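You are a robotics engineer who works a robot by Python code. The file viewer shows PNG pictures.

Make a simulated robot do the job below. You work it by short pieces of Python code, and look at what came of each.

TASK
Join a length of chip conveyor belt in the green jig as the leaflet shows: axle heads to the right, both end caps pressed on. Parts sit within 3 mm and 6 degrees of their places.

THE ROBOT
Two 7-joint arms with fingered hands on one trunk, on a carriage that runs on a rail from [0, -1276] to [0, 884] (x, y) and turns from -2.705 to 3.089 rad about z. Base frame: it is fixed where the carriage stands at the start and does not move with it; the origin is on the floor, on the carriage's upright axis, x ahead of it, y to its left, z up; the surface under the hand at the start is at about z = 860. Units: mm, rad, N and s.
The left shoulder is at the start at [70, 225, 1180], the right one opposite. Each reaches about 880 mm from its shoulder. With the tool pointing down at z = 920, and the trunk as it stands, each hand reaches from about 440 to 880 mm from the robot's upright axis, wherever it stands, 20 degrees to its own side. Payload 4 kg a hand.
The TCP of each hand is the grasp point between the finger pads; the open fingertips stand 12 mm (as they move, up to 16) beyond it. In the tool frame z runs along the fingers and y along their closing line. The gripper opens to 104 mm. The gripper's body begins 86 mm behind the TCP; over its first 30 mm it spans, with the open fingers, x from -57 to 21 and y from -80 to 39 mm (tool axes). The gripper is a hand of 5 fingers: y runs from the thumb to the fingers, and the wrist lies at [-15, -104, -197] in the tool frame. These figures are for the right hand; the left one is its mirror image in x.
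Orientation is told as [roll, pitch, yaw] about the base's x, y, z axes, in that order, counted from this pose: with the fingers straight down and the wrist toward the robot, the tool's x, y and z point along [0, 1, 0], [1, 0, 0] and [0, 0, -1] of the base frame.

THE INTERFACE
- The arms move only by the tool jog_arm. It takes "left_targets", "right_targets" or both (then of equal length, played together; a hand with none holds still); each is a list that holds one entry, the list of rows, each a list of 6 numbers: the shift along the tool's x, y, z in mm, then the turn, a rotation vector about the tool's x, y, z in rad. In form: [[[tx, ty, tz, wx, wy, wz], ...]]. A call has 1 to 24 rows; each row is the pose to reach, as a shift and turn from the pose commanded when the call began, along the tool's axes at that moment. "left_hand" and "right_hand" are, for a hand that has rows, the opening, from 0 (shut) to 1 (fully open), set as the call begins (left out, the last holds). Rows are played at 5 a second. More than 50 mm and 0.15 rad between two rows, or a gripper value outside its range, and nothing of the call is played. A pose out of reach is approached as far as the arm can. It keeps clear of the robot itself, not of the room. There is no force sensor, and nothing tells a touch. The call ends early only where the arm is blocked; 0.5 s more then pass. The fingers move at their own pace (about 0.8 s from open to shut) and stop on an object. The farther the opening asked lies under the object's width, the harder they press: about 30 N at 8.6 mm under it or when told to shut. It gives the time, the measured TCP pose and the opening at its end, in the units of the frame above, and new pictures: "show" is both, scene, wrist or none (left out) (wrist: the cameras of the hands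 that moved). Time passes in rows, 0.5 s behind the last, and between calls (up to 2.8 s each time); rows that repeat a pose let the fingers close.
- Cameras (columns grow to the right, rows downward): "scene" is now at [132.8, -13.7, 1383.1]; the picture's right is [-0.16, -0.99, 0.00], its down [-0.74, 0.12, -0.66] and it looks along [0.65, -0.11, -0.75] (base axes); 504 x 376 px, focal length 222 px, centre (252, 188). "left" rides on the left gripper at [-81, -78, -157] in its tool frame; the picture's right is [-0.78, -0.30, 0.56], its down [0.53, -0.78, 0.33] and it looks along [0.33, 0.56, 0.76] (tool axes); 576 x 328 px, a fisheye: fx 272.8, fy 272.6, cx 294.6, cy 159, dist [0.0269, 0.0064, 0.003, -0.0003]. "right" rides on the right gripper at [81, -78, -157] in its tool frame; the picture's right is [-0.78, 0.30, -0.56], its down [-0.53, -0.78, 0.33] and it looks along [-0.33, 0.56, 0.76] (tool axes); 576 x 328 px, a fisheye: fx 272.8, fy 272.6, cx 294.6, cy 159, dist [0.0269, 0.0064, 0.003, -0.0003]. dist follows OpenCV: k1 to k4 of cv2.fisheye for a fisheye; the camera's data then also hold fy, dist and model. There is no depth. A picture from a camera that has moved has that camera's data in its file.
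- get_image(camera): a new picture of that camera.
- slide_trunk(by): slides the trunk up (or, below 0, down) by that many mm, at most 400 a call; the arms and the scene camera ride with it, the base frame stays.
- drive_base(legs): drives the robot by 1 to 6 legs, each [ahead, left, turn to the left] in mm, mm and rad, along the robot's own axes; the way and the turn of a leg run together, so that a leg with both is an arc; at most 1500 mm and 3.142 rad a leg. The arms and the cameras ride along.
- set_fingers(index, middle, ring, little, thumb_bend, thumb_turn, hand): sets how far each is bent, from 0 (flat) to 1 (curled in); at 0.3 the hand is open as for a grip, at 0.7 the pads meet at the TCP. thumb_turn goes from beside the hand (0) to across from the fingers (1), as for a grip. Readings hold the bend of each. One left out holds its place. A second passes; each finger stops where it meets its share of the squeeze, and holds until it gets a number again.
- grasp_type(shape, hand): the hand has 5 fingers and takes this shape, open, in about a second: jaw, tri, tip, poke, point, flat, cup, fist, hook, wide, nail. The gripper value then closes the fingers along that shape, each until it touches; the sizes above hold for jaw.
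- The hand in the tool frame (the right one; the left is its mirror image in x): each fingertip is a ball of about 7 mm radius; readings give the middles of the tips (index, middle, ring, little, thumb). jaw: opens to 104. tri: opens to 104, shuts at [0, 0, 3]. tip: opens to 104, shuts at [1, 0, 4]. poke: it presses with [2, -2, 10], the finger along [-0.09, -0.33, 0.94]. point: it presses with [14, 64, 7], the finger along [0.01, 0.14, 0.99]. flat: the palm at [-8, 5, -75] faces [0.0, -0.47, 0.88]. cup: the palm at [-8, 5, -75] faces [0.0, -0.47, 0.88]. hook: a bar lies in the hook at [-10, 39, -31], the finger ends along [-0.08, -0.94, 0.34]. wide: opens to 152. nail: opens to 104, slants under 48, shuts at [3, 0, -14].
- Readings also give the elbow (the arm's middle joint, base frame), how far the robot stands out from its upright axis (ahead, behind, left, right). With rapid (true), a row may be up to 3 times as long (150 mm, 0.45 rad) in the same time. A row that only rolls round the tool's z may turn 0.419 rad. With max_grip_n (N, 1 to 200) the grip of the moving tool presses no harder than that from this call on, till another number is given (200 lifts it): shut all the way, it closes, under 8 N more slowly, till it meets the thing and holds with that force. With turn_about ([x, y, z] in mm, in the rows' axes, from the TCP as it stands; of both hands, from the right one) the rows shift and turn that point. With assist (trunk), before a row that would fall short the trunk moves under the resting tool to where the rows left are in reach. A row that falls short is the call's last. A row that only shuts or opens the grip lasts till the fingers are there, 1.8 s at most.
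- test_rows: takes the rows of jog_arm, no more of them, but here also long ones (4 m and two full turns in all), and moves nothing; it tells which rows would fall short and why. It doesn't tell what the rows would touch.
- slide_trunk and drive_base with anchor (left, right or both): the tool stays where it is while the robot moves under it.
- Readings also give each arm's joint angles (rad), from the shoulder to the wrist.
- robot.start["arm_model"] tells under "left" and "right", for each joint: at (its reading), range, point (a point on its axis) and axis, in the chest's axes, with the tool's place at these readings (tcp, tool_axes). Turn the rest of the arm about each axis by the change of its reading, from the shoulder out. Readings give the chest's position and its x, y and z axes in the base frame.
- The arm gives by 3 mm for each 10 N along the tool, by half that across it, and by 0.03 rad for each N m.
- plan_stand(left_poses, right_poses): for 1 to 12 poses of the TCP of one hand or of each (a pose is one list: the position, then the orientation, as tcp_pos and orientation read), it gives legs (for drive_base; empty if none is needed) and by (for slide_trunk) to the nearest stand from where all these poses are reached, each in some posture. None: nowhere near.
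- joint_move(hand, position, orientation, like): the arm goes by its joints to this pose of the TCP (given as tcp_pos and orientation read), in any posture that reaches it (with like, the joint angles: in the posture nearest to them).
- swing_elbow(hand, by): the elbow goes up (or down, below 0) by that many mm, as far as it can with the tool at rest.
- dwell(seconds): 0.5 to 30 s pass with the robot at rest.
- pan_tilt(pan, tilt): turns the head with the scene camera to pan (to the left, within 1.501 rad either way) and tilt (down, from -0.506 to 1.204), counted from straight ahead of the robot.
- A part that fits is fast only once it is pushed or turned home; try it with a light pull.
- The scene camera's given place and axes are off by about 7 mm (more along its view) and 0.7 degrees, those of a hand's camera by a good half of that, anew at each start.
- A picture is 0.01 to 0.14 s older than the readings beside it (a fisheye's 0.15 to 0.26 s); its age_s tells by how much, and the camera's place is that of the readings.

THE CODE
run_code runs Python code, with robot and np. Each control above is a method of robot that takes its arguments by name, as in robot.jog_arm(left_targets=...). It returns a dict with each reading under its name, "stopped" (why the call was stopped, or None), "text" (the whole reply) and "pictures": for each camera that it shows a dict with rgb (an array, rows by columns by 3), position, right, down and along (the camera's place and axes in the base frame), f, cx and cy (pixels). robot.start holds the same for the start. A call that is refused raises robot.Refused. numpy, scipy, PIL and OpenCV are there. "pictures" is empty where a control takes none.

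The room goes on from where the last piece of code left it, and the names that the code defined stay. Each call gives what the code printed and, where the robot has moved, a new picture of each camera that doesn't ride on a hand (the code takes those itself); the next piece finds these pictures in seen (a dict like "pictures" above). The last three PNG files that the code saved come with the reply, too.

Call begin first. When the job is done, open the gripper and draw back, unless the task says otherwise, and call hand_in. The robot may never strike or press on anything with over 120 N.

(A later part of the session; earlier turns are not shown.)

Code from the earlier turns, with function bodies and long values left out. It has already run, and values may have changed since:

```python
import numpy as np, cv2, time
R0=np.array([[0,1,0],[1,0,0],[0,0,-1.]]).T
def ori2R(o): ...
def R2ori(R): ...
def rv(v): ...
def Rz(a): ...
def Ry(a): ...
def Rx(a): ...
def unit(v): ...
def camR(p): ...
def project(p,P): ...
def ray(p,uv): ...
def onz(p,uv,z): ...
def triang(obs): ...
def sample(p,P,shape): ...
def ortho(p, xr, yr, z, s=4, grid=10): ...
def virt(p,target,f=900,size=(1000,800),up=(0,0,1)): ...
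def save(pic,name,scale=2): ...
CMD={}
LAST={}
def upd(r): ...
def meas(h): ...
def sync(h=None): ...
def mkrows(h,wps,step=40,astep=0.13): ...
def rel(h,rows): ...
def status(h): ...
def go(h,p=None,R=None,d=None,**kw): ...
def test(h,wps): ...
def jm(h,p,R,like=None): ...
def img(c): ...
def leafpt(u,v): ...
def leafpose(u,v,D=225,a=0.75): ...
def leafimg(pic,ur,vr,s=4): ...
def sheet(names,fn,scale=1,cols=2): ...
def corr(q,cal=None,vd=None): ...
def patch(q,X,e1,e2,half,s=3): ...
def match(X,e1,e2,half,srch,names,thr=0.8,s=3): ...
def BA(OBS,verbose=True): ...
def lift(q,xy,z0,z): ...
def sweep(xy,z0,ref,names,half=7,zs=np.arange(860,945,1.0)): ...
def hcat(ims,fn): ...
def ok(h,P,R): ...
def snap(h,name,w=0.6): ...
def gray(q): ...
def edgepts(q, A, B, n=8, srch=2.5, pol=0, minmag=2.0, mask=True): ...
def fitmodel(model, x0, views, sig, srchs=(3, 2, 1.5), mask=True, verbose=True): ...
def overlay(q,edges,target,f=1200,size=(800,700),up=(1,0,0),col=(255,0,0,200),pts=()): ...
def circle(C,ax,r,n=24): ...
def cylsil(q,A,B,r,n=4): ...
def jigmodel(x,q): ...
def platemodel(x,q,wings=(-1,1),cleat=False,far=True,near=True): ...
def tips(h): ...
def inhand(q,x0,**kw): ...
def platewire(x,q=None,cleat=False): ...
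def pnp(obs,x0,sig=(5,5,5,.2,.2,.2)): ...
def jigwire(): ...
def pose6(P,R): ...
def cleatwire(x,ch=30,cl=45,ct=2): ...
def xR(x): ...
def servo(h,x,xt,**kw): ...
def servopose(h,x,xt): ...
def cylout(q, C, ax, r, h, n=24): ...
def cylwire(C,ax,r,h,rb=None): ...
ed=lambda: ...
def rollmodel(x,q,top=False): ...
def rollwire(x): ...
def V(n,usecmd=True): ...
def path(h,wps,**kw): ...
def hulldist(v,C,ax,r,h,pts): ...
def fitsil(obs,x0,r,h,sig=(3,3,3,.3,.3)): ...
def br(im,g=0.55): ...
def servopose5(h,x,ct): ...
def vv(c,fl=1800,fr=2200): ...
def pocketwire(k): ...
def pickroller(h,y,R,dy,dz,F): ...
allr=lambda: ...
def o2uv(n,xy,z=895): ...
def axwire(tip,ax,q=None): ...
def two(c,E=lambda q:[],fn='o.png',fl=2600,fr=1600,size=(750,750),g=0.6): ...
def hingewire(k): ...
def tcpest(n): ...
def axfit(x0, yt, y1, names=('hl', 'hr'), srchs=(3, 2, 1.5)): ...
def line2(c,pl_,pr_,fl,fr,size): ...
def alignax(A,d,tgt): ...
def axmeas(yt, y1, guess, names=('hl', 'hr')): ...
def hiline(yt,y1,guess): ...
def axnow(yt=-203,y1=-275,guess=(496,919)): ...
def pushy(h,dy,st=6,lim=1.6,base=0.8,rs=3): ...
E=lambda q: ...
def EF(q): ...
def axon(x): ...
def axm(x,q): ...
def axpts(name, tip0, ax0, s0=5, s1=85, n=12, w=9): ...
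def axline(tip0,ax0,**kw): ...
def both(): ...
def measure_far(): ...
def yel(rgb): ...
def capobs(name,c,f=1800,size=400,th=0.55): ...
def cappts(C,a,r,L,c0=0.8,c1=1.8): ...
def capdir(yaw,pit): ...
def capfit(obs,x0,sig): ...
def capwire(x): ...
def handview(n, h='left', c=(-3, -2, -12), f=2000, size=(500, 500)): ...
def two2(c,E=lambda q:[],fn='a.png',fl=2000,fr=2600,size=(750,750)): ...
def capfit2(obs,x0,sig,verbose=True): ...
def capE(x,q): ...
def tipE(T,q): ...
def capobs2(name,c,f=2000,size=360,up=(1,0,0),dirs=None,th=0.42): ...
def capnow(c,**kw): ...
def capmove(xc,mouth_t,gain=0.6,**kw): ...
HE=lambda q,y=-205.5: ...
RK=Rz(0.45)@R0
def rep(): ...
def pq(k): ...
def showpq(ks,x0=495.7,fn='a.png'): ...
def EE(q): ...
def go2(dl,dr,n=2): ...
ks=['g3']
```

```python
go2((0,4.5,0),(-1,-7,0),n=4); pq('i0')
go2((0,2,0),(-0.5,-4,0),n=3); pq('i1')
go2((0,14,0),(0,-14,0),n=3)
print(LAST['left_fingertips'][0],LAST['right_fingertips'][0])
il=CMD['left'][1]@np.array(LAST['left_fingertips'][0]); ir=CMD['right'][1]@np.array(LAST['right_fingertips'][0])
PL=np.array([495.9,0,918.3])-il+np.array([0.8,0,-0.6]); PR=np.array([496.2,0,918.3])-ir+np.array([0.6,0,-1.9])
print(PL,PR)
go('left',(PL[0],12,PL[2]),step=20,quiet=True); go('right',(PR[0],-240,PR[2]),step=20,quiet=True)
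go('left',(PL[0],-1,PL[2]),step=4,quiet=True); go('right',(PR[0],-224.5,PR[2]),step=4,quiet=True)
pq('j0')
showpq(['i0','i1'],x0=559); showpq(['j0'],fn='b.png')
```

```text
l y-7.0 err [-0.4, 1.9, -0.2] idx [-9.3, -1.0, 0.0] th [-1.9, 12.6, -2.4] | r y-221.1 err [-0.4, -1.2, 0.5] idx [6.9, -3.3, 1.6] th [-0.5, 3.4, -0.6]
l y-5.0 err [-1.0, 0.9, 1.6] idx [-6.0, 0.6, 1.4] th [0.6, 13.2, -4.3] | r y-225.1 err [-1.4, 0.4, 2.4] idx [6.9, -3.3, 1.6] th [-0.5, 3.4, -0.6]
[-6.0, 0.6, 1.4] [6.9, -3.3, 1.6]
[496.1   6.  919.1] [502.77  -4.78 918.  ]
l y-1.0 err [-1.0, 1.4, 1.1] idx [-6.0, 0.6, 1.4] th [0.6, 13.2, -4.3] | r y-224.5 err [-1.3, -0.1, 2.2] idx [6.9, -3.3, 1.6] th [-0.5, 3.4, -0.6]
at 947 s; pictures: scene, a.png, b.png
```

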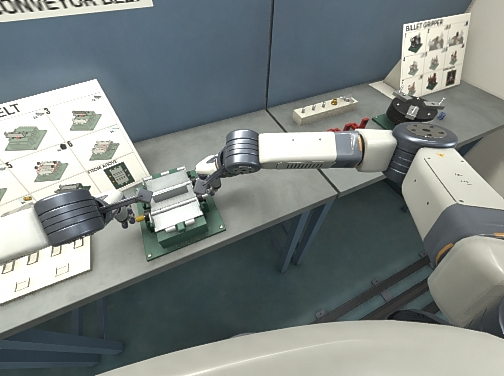

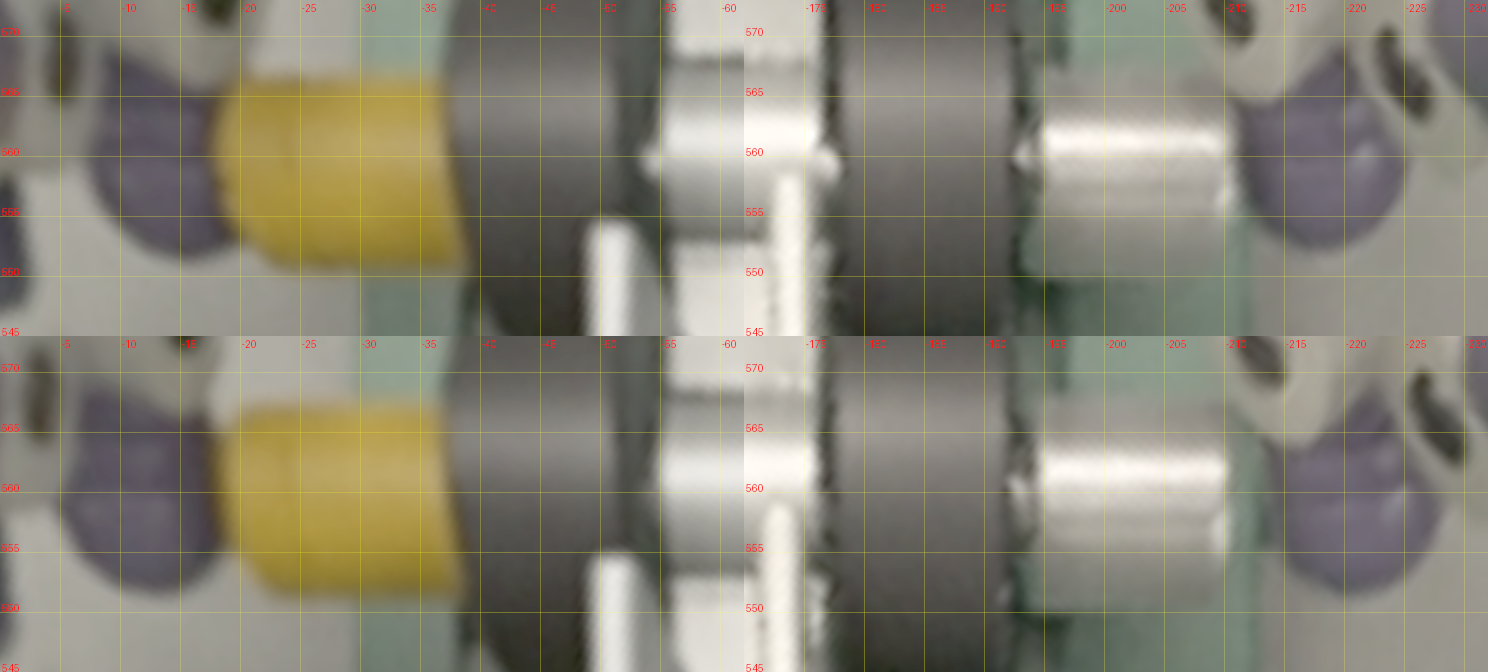

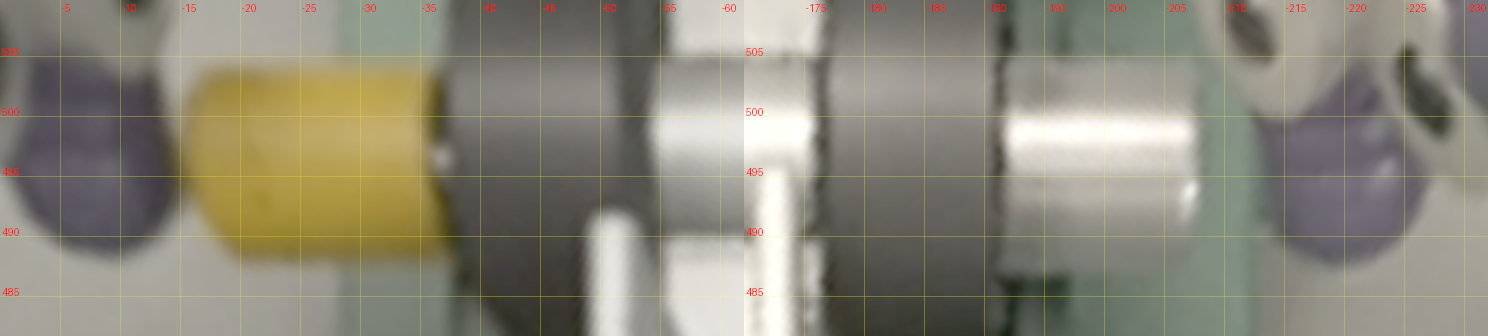

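```python
go2((0,-2.5,0),(0,4,0),n=3); pq('j1')
go2((0,-3,0),(0.3,3,0),n=3); pq('j2')
go2((0,-2.2,0),(0.3,2.2,0),n=3); pq('j3')
go2((0,4.7,0),(-0.6,-4.2,0),n=4); pq('j4')
showpq(['j1','j2','j3','j4'])
```

```text
l y-3.5 err [-1.9, 2.4, 1.3] idx [-6.0, 0.6, 1.4] th [0.6, 13.2, -4.3] | r y-220.5 err [-1.9, -0.2, 1.9] idx [6.9, -3.3, 1.6] th [-0.5, 3.4, -0.6]
l y-6.5 err [-0.7, 0.9, -0.4] idx [-6.0, 0.6, 1.4] th [0.6, 13.2, -4.3] | r y-217.5 err [-1.5, -2.6, 2.7] idx [7.0, -3.2, 1.4] th [-0.5, 3.4, -0.6]
l y-8.7 err [-0.4, 4.3, 0.8] idx [-7.3, 0.5, 1.1] th [-0.4, 12.2, -3.9] | r y-215.3 err [1.0, -4.2, 0.8] idx [6.4, -4.0, 0.7] th [-0.7, 2.0, -0.1]
l y-4.0 err [-1.0, 0.2, -0.4] idx [-7.3, 0.5, 1.1] th [-0.4, 12.2, -3.9] | r y-219.5 err [-2.0, -1.8, 3.4] idx [7.2, -3.5, 1.7] th [-1.2, 3.4, 0.3]
at 953 s; pictures: scene, a.png
```

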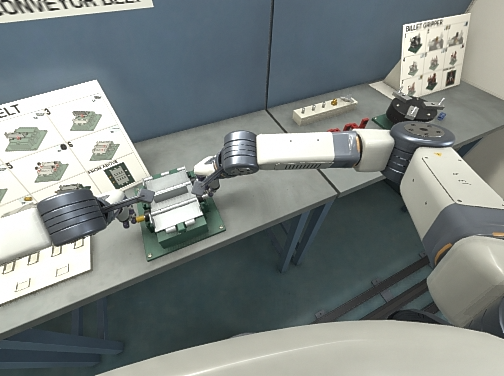

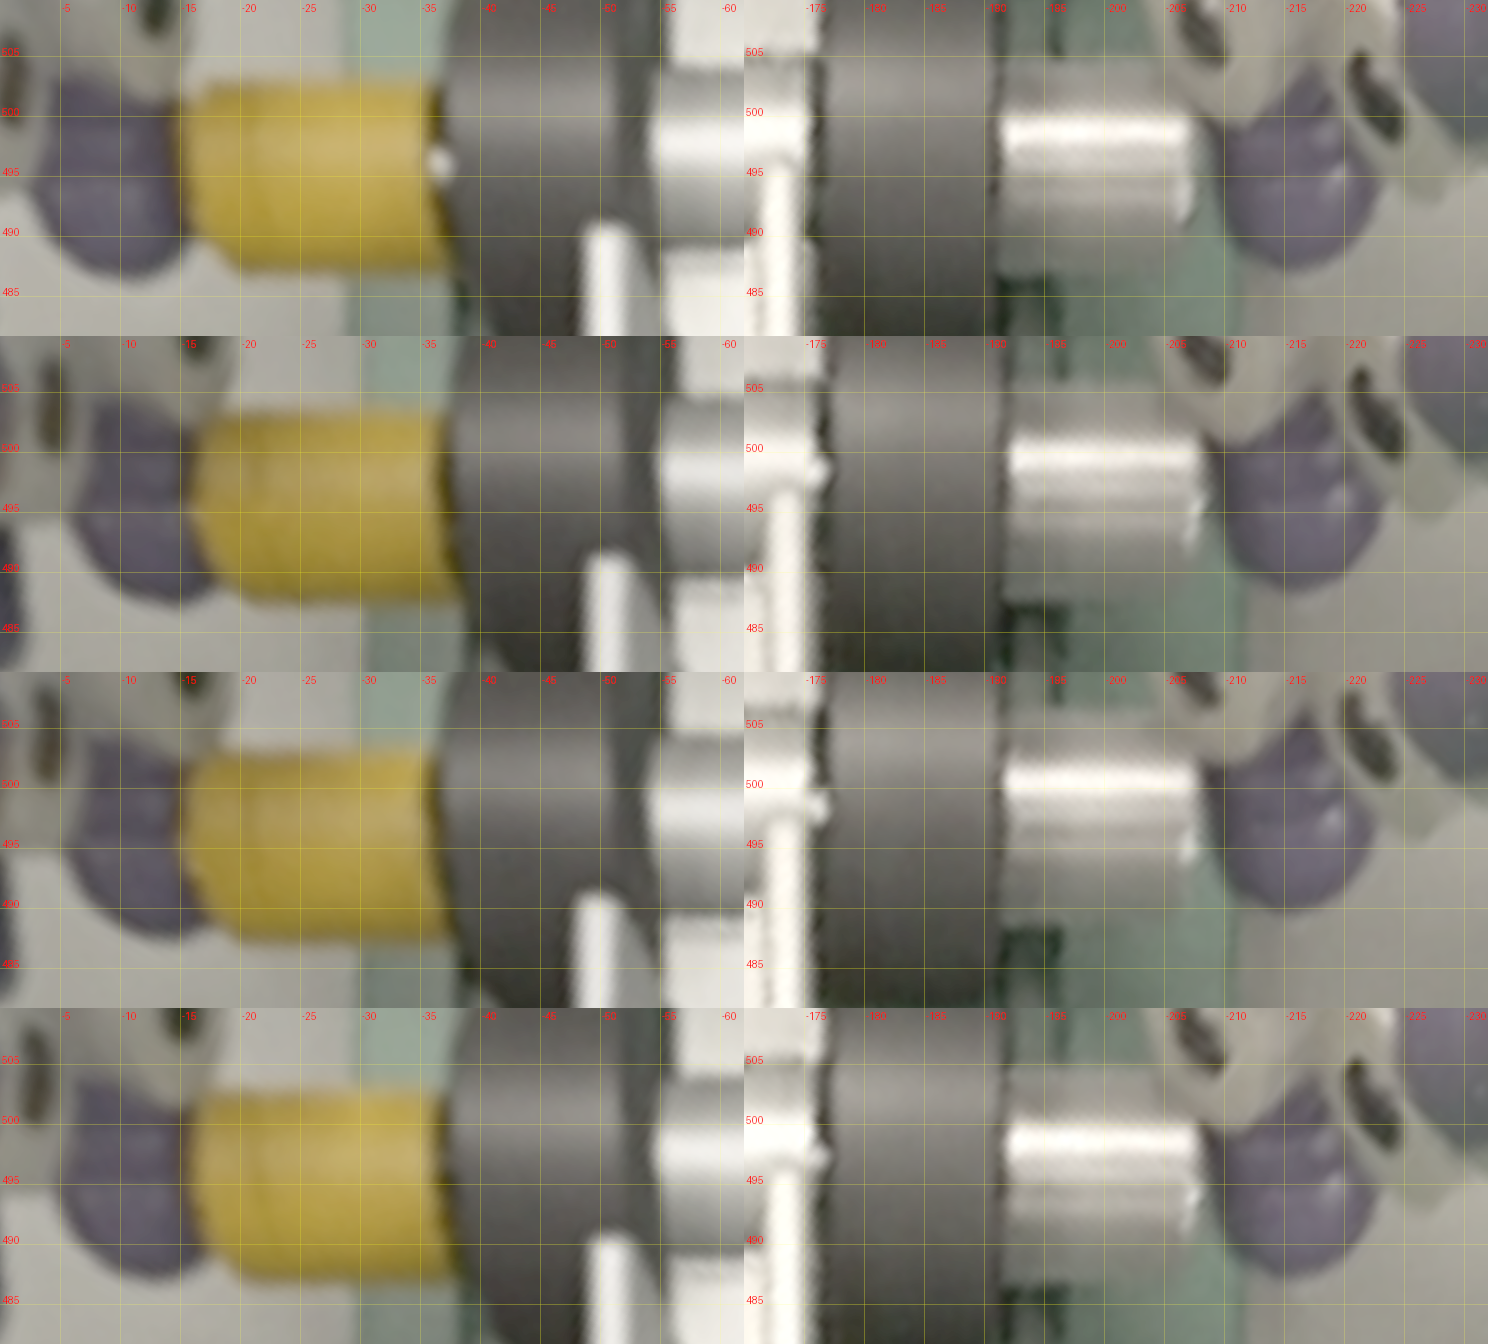

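```python
go('right',d=(0,-5,0),step=2,quiet=True); go('left',d=(0,-0.5,0),step=1,quiet=True); pq('k0')
go2((0,16,0),(0,-14,0),n=3)
go('left',(527,45,940),R0,step=20,quiet=True)
go('right',(565.6,-238,918.2),step=20,quiet=True)
go('right',(565.6,-226,918.2),step=4,quiet=True)
go('right',(565.6,-222.0,918.2),step=1,quiet=True); pq('k1')
showpq(['k0'],fn='b.png'); showpq(['k1'],x0=559)
```

```text
l y-4.5 err [-1.1, 0.6, -0.4] idx [-7.3, 0.5, 1.1] th [-0.4, 12.2, -3.9] | r y-224.5 err [-1.0, 0.5, 1.2] idx [7.2, -3.5, 1.7] th [-1.2, 3.4, 0.3]
l y45.0 err [-2.5, 1.8, 0.5] idx [-7.3, 0.5, 1.1] th [-0.4, 12.2, -3.9] | r y-222.0 err [-1.0, 0.8, 1.1] idx [7.2, -3.5, 1.7] th [-1.2, 3.4, 0.3]
at 961 s; pictures: scene, b.png, a.png
```

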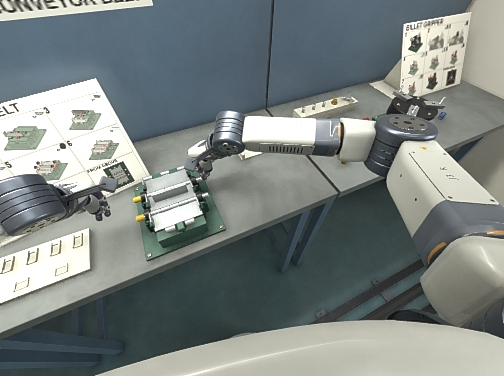

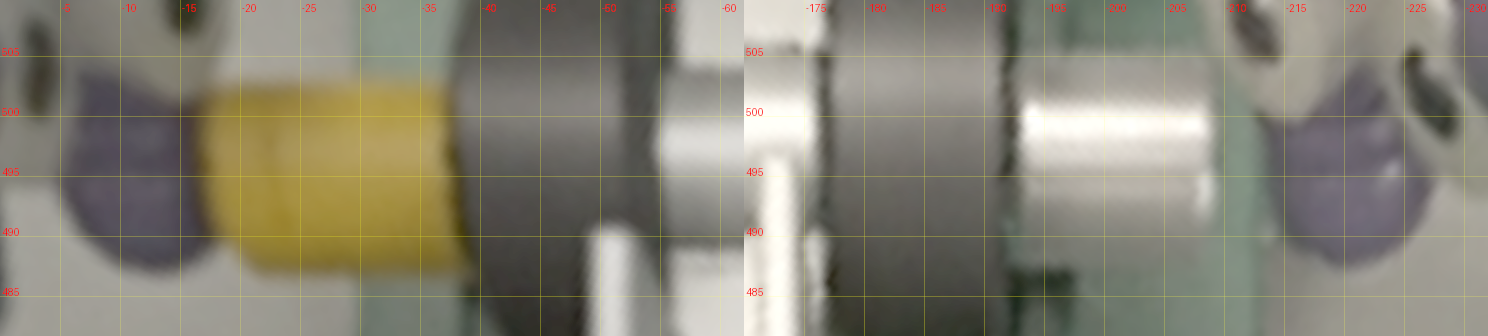

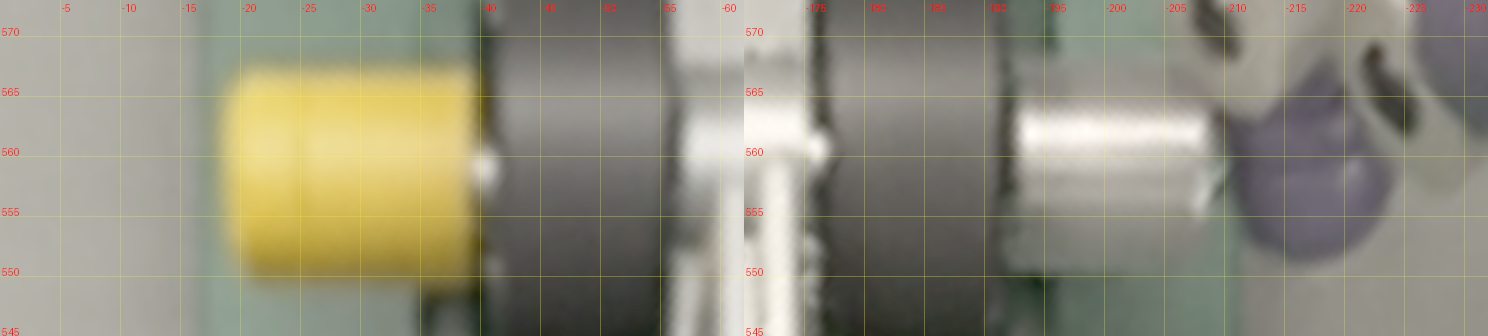

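```python
go('right',d=(0,-25,0),step=10,quiet=True)
go('right',(540,-265,1010),R0,step=25,grip=0.6,max_grip_n=200)
go('left',(540,40,1010),R0,step=25,grip=0.6,max_grip_n=200)
upd(robot.dwell(seconds=1.0))
both()
hcat([br(ortho(V(n),(410,650),(-230,0),919,s=3.4,grid=10)) for n in('hl','hr')],'a.png')
save(V('hl'),'b.png',2); save(V('hr'),'c.png',2)
```

```text
right t=963.6 tcp [ 540.2 -266.  1011.1] err [ 0.2 -1.   1.1] rerr [-0.0, -0.003, -0.002] gap 62.3 stop None
left t=964.7 tcp [ 537.8   39.3 1010.1] err [-2.2 -0.7  0.1] rerr [0.002, 0.001, -0.004] gap 58.7 stop None
at 966 s; pictures: scene, a.png, b.png, c.png
```

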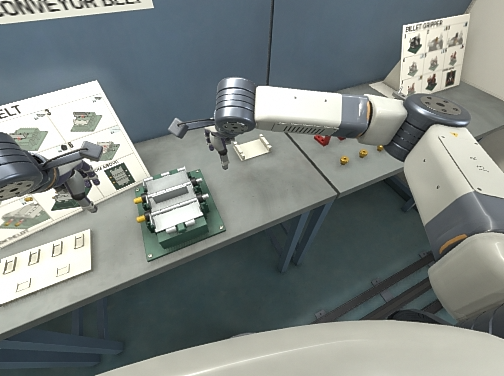

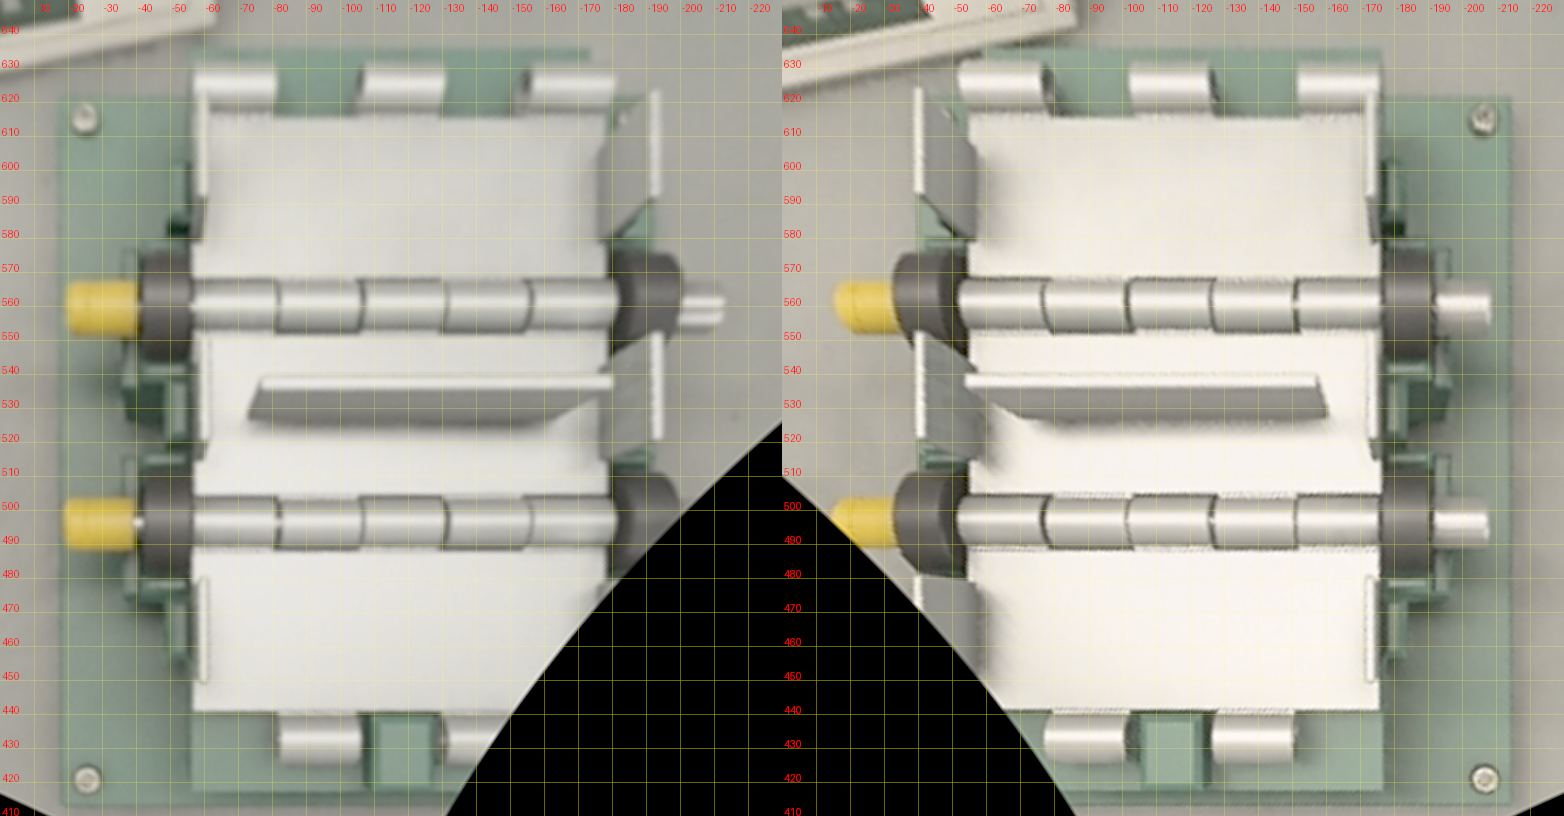

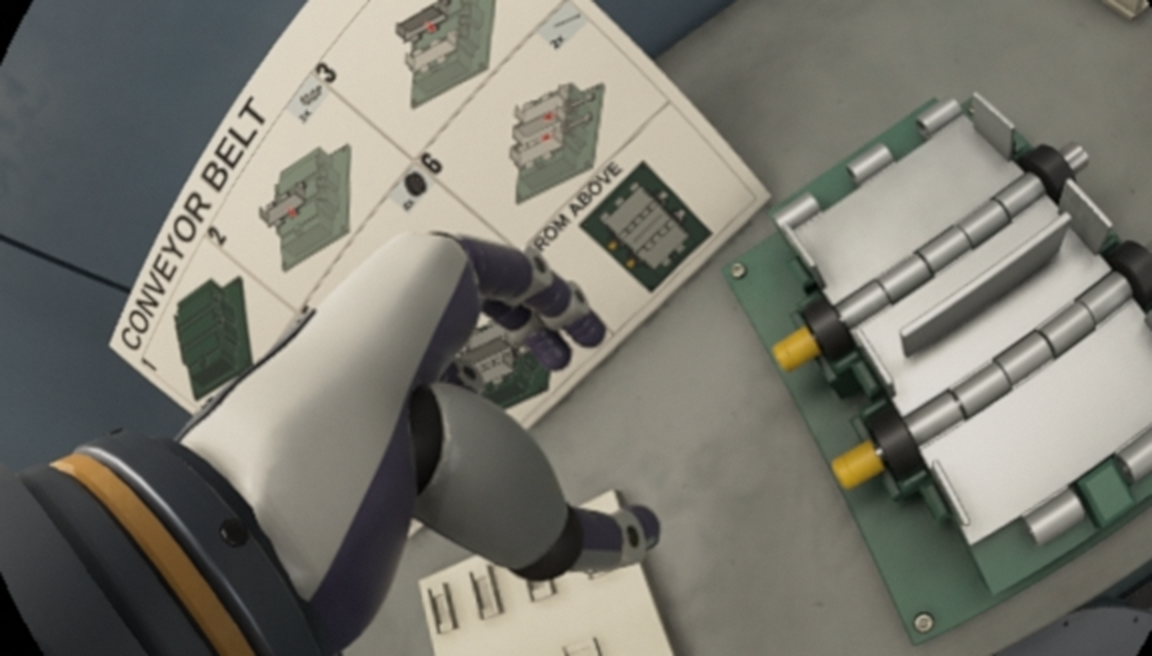

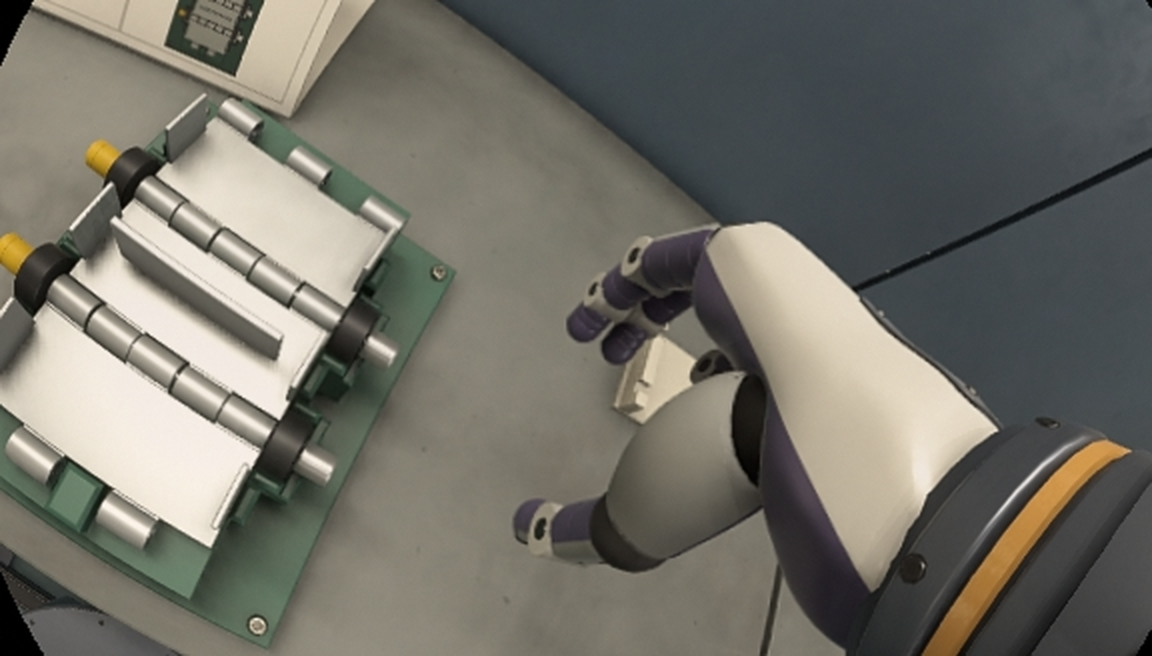

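```python
go('right',(561,-262,950),RK,step=25,grip=0.3,quiet=True)
go('left',(561,40,950),R0,step=25,grip=0.3,quiet=True)
upd(robot.grasp_type(shape='nail',hand='left'))
go('left',d=(0,0,0),grip=0.2,quiet=True); upd(robot.dwell(seconds=0.8)); print(LAST['left_fingertips'])
go('left',(561,5,907.2),R0,step=15,quiet=True)
go('left',(561,-23.5,907.2),R0,step=7)
go('left',d=(0,0,0),grip=0.0,max_grip_n=3,quiet=True); upd(robot.dwell(seconds=0.6)); print(LAST['left_finger_gap'])
pq('m0')
go('left',d=(0,2,0),step=1,quiet=True); pq('m1')
go('left',d=(0,1.5,0),step=0.8,quiet=True); pq('m2')
go('left',d=(0,-3.2,0),step=1,quiet=True); pq('m3')
showpq(['m0','m1','m2','m3'],x0=559)
```

```text
[[-2.3, 17.9, -12.4], [8.9, -4.0, -47.0], [25.8, -6.7, -54.6], [37.5, -8.0, -61.0], [-3.2, -19.4, -15.4]]
left t=975.8 tcp [559.5 -24.1 908.5] err [-1.5 -0.6  1.3] rerr [0.0, 0.001, -0.004] gap 20.5 stop None
9.5
l y-23.5 err [-1.8, -0.4, 1.4] idx [-3.2, 11.2, -13.0] th [-3.1, -14.3, -14.5] | r y-262.0 err [-1.9, -0.7, 1.8] idx [9.2, 22.9, 4.0] th [-0.5, -24.7, 3.0]
l y-21.5 err [-0.5, 0.1, 2.6] idx [-3.2, 11.2, -13.0] th [-3.1, -14.3, -14.5] | r y-262.0 err [-1.9, -0.7, 1.8] idx [9.2, 22.9, 4.0] th [-0.5, -24.7, 3.0]
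l y-20.0 err [-0.5, -0.2, 0.5] idx [-3.2, 11.2, -13.0] th [-3.4, -15.5, -15.0] | r y-262.0 err [-1.9, -0.9, 1.7] idx [9.2, 22.9, 4.0] th [-0.5, -24.7, 3.0]
l y-23.2 err [0.0, -0.7, 0.5] idx [-3.2, 11.2, -13.0] th [-2.9, -13.8, -14.6] | r y-262.0 err [-1.9, -0.5, 1.8] idx [9.2, 22.9, 4.0] th [-0.5, -24.7, 3.0]
at 982 s; pictures: scene, a.png
```

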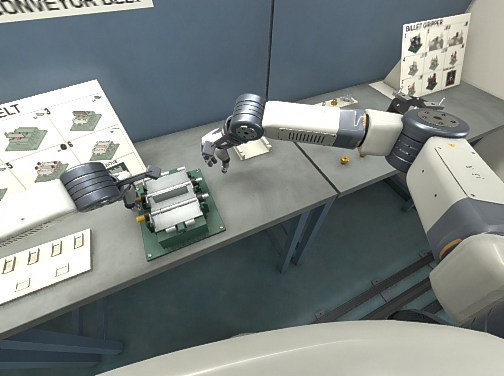

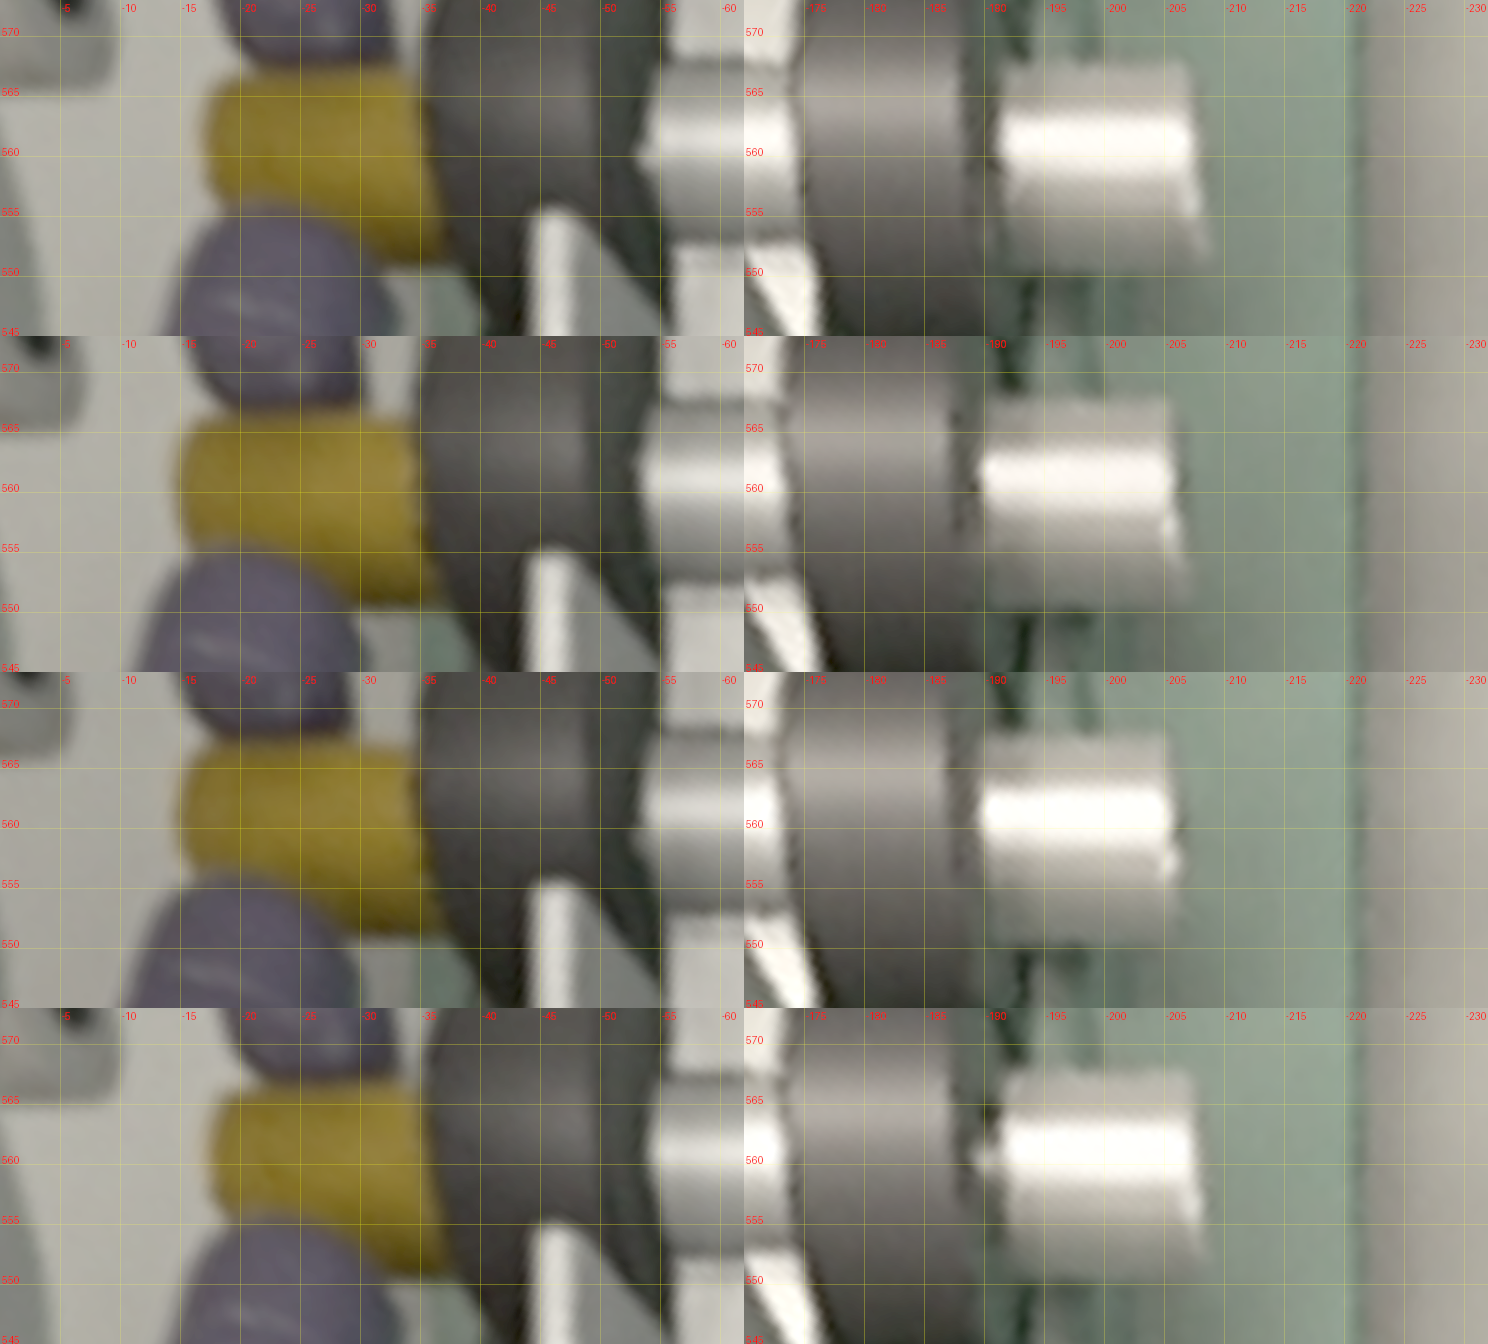

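```python
go('left',d=(0,0.6,0),step=1,quiet=True)
go('left',d=(0,0,0),grip=0.2,quiet=True); upd(robot.dwell(seconds=0.6))
go('left',d=(0,32,0),step=8,quiet=True)
go('left',(540,40,1010),R0,step=25,grip=0.6,max_grip_n=200,quiet=True)
go('right',(540,-265,1010),R0,step=25,grip=0.6,max_grip_n=200,quiet=True)
both()
hcat([br(ortho(V('hl'),(480,576),(-70,-10),918.5,s=9,grid=5)),br(ortho(V('hr'),(480,576),(-220,-160),918.5,s=9,grid=5))],'a.png')
go('left',(480,130,1060),R0,step=30,grip=1.0,quiet=True)
go('right',(480,-370,1060),R0,step=30,grip=1.0,quiet=True)
upd(robot.dwell(seconds=2)); status('left'); status('right')
both(); save(V('hr'),'b.png',2); save(V('hl'),'c.png',2)
```

```text
left t=993.8 tcp [ 477.9  130.7 1061.5] err [-2.1  0.7  1.5] rerr [0.0, 0.001, -0.004] gap 98.1 stop None
right t=993.8 tcp [ 479.2 -371.3 1062.6] err [-0.8 -1.3  2.6] rerr [-0.001, 0.0, -0.006] gap 96.5 stop None
at 994 s; pictures: scene, a.png, b.png, c.png
```

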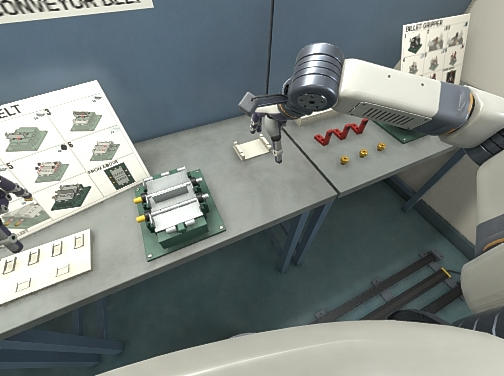

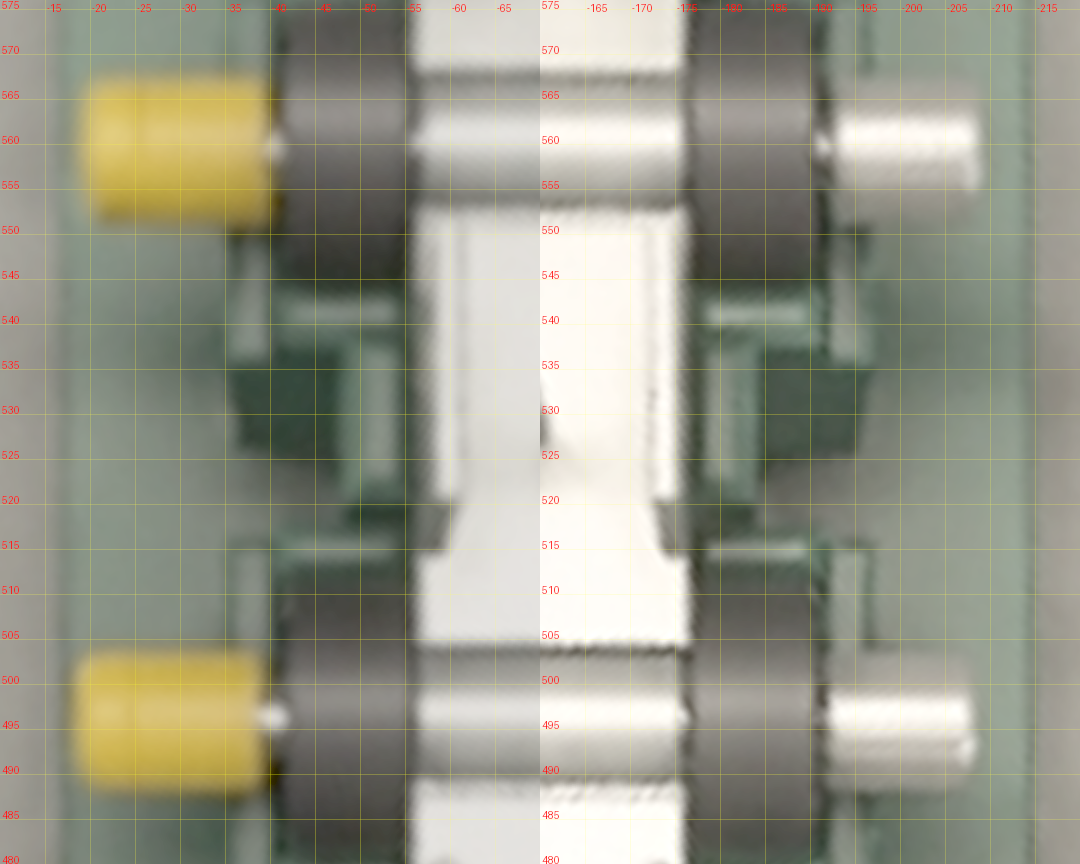

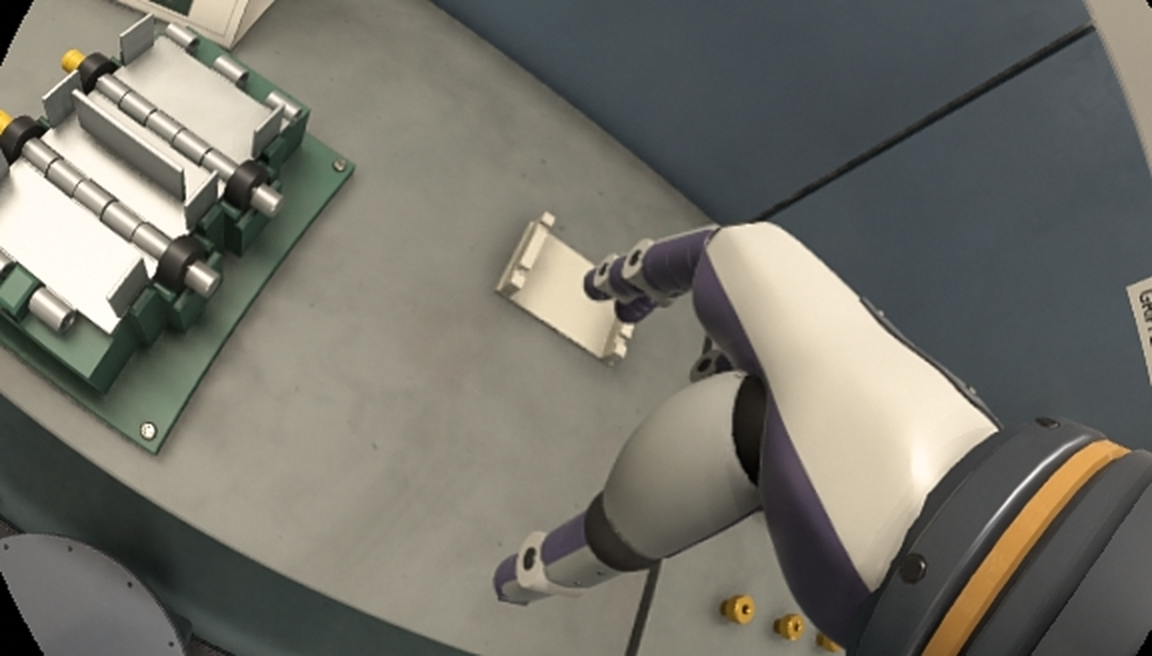

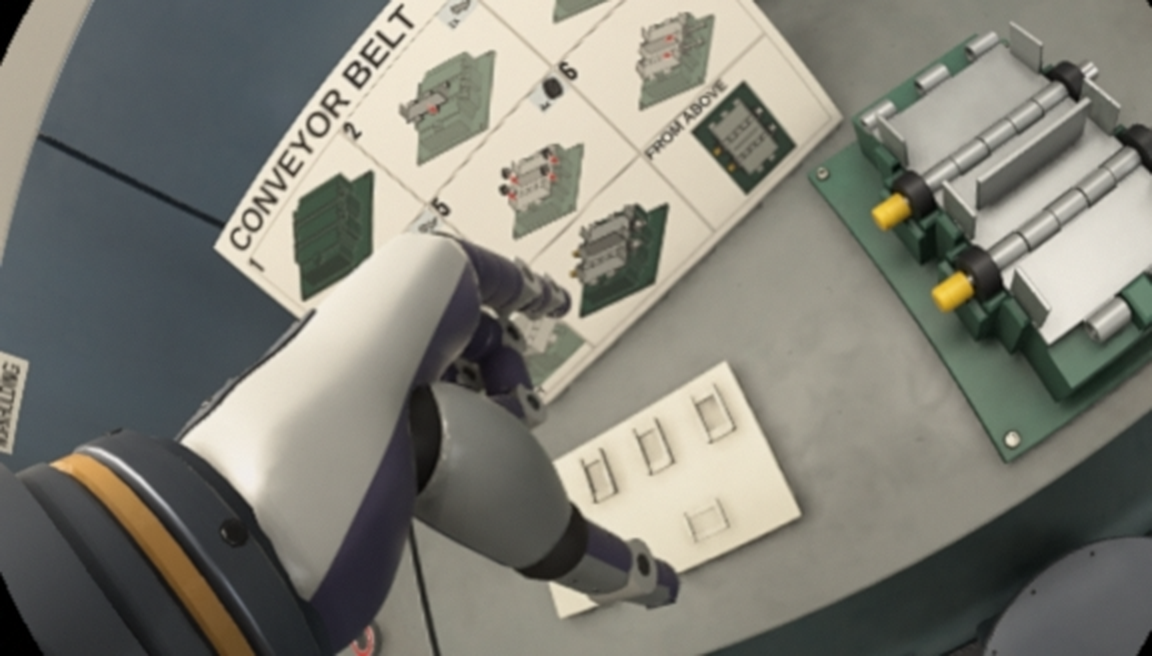

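Request:
hand_in()

```text
Handed in.
```

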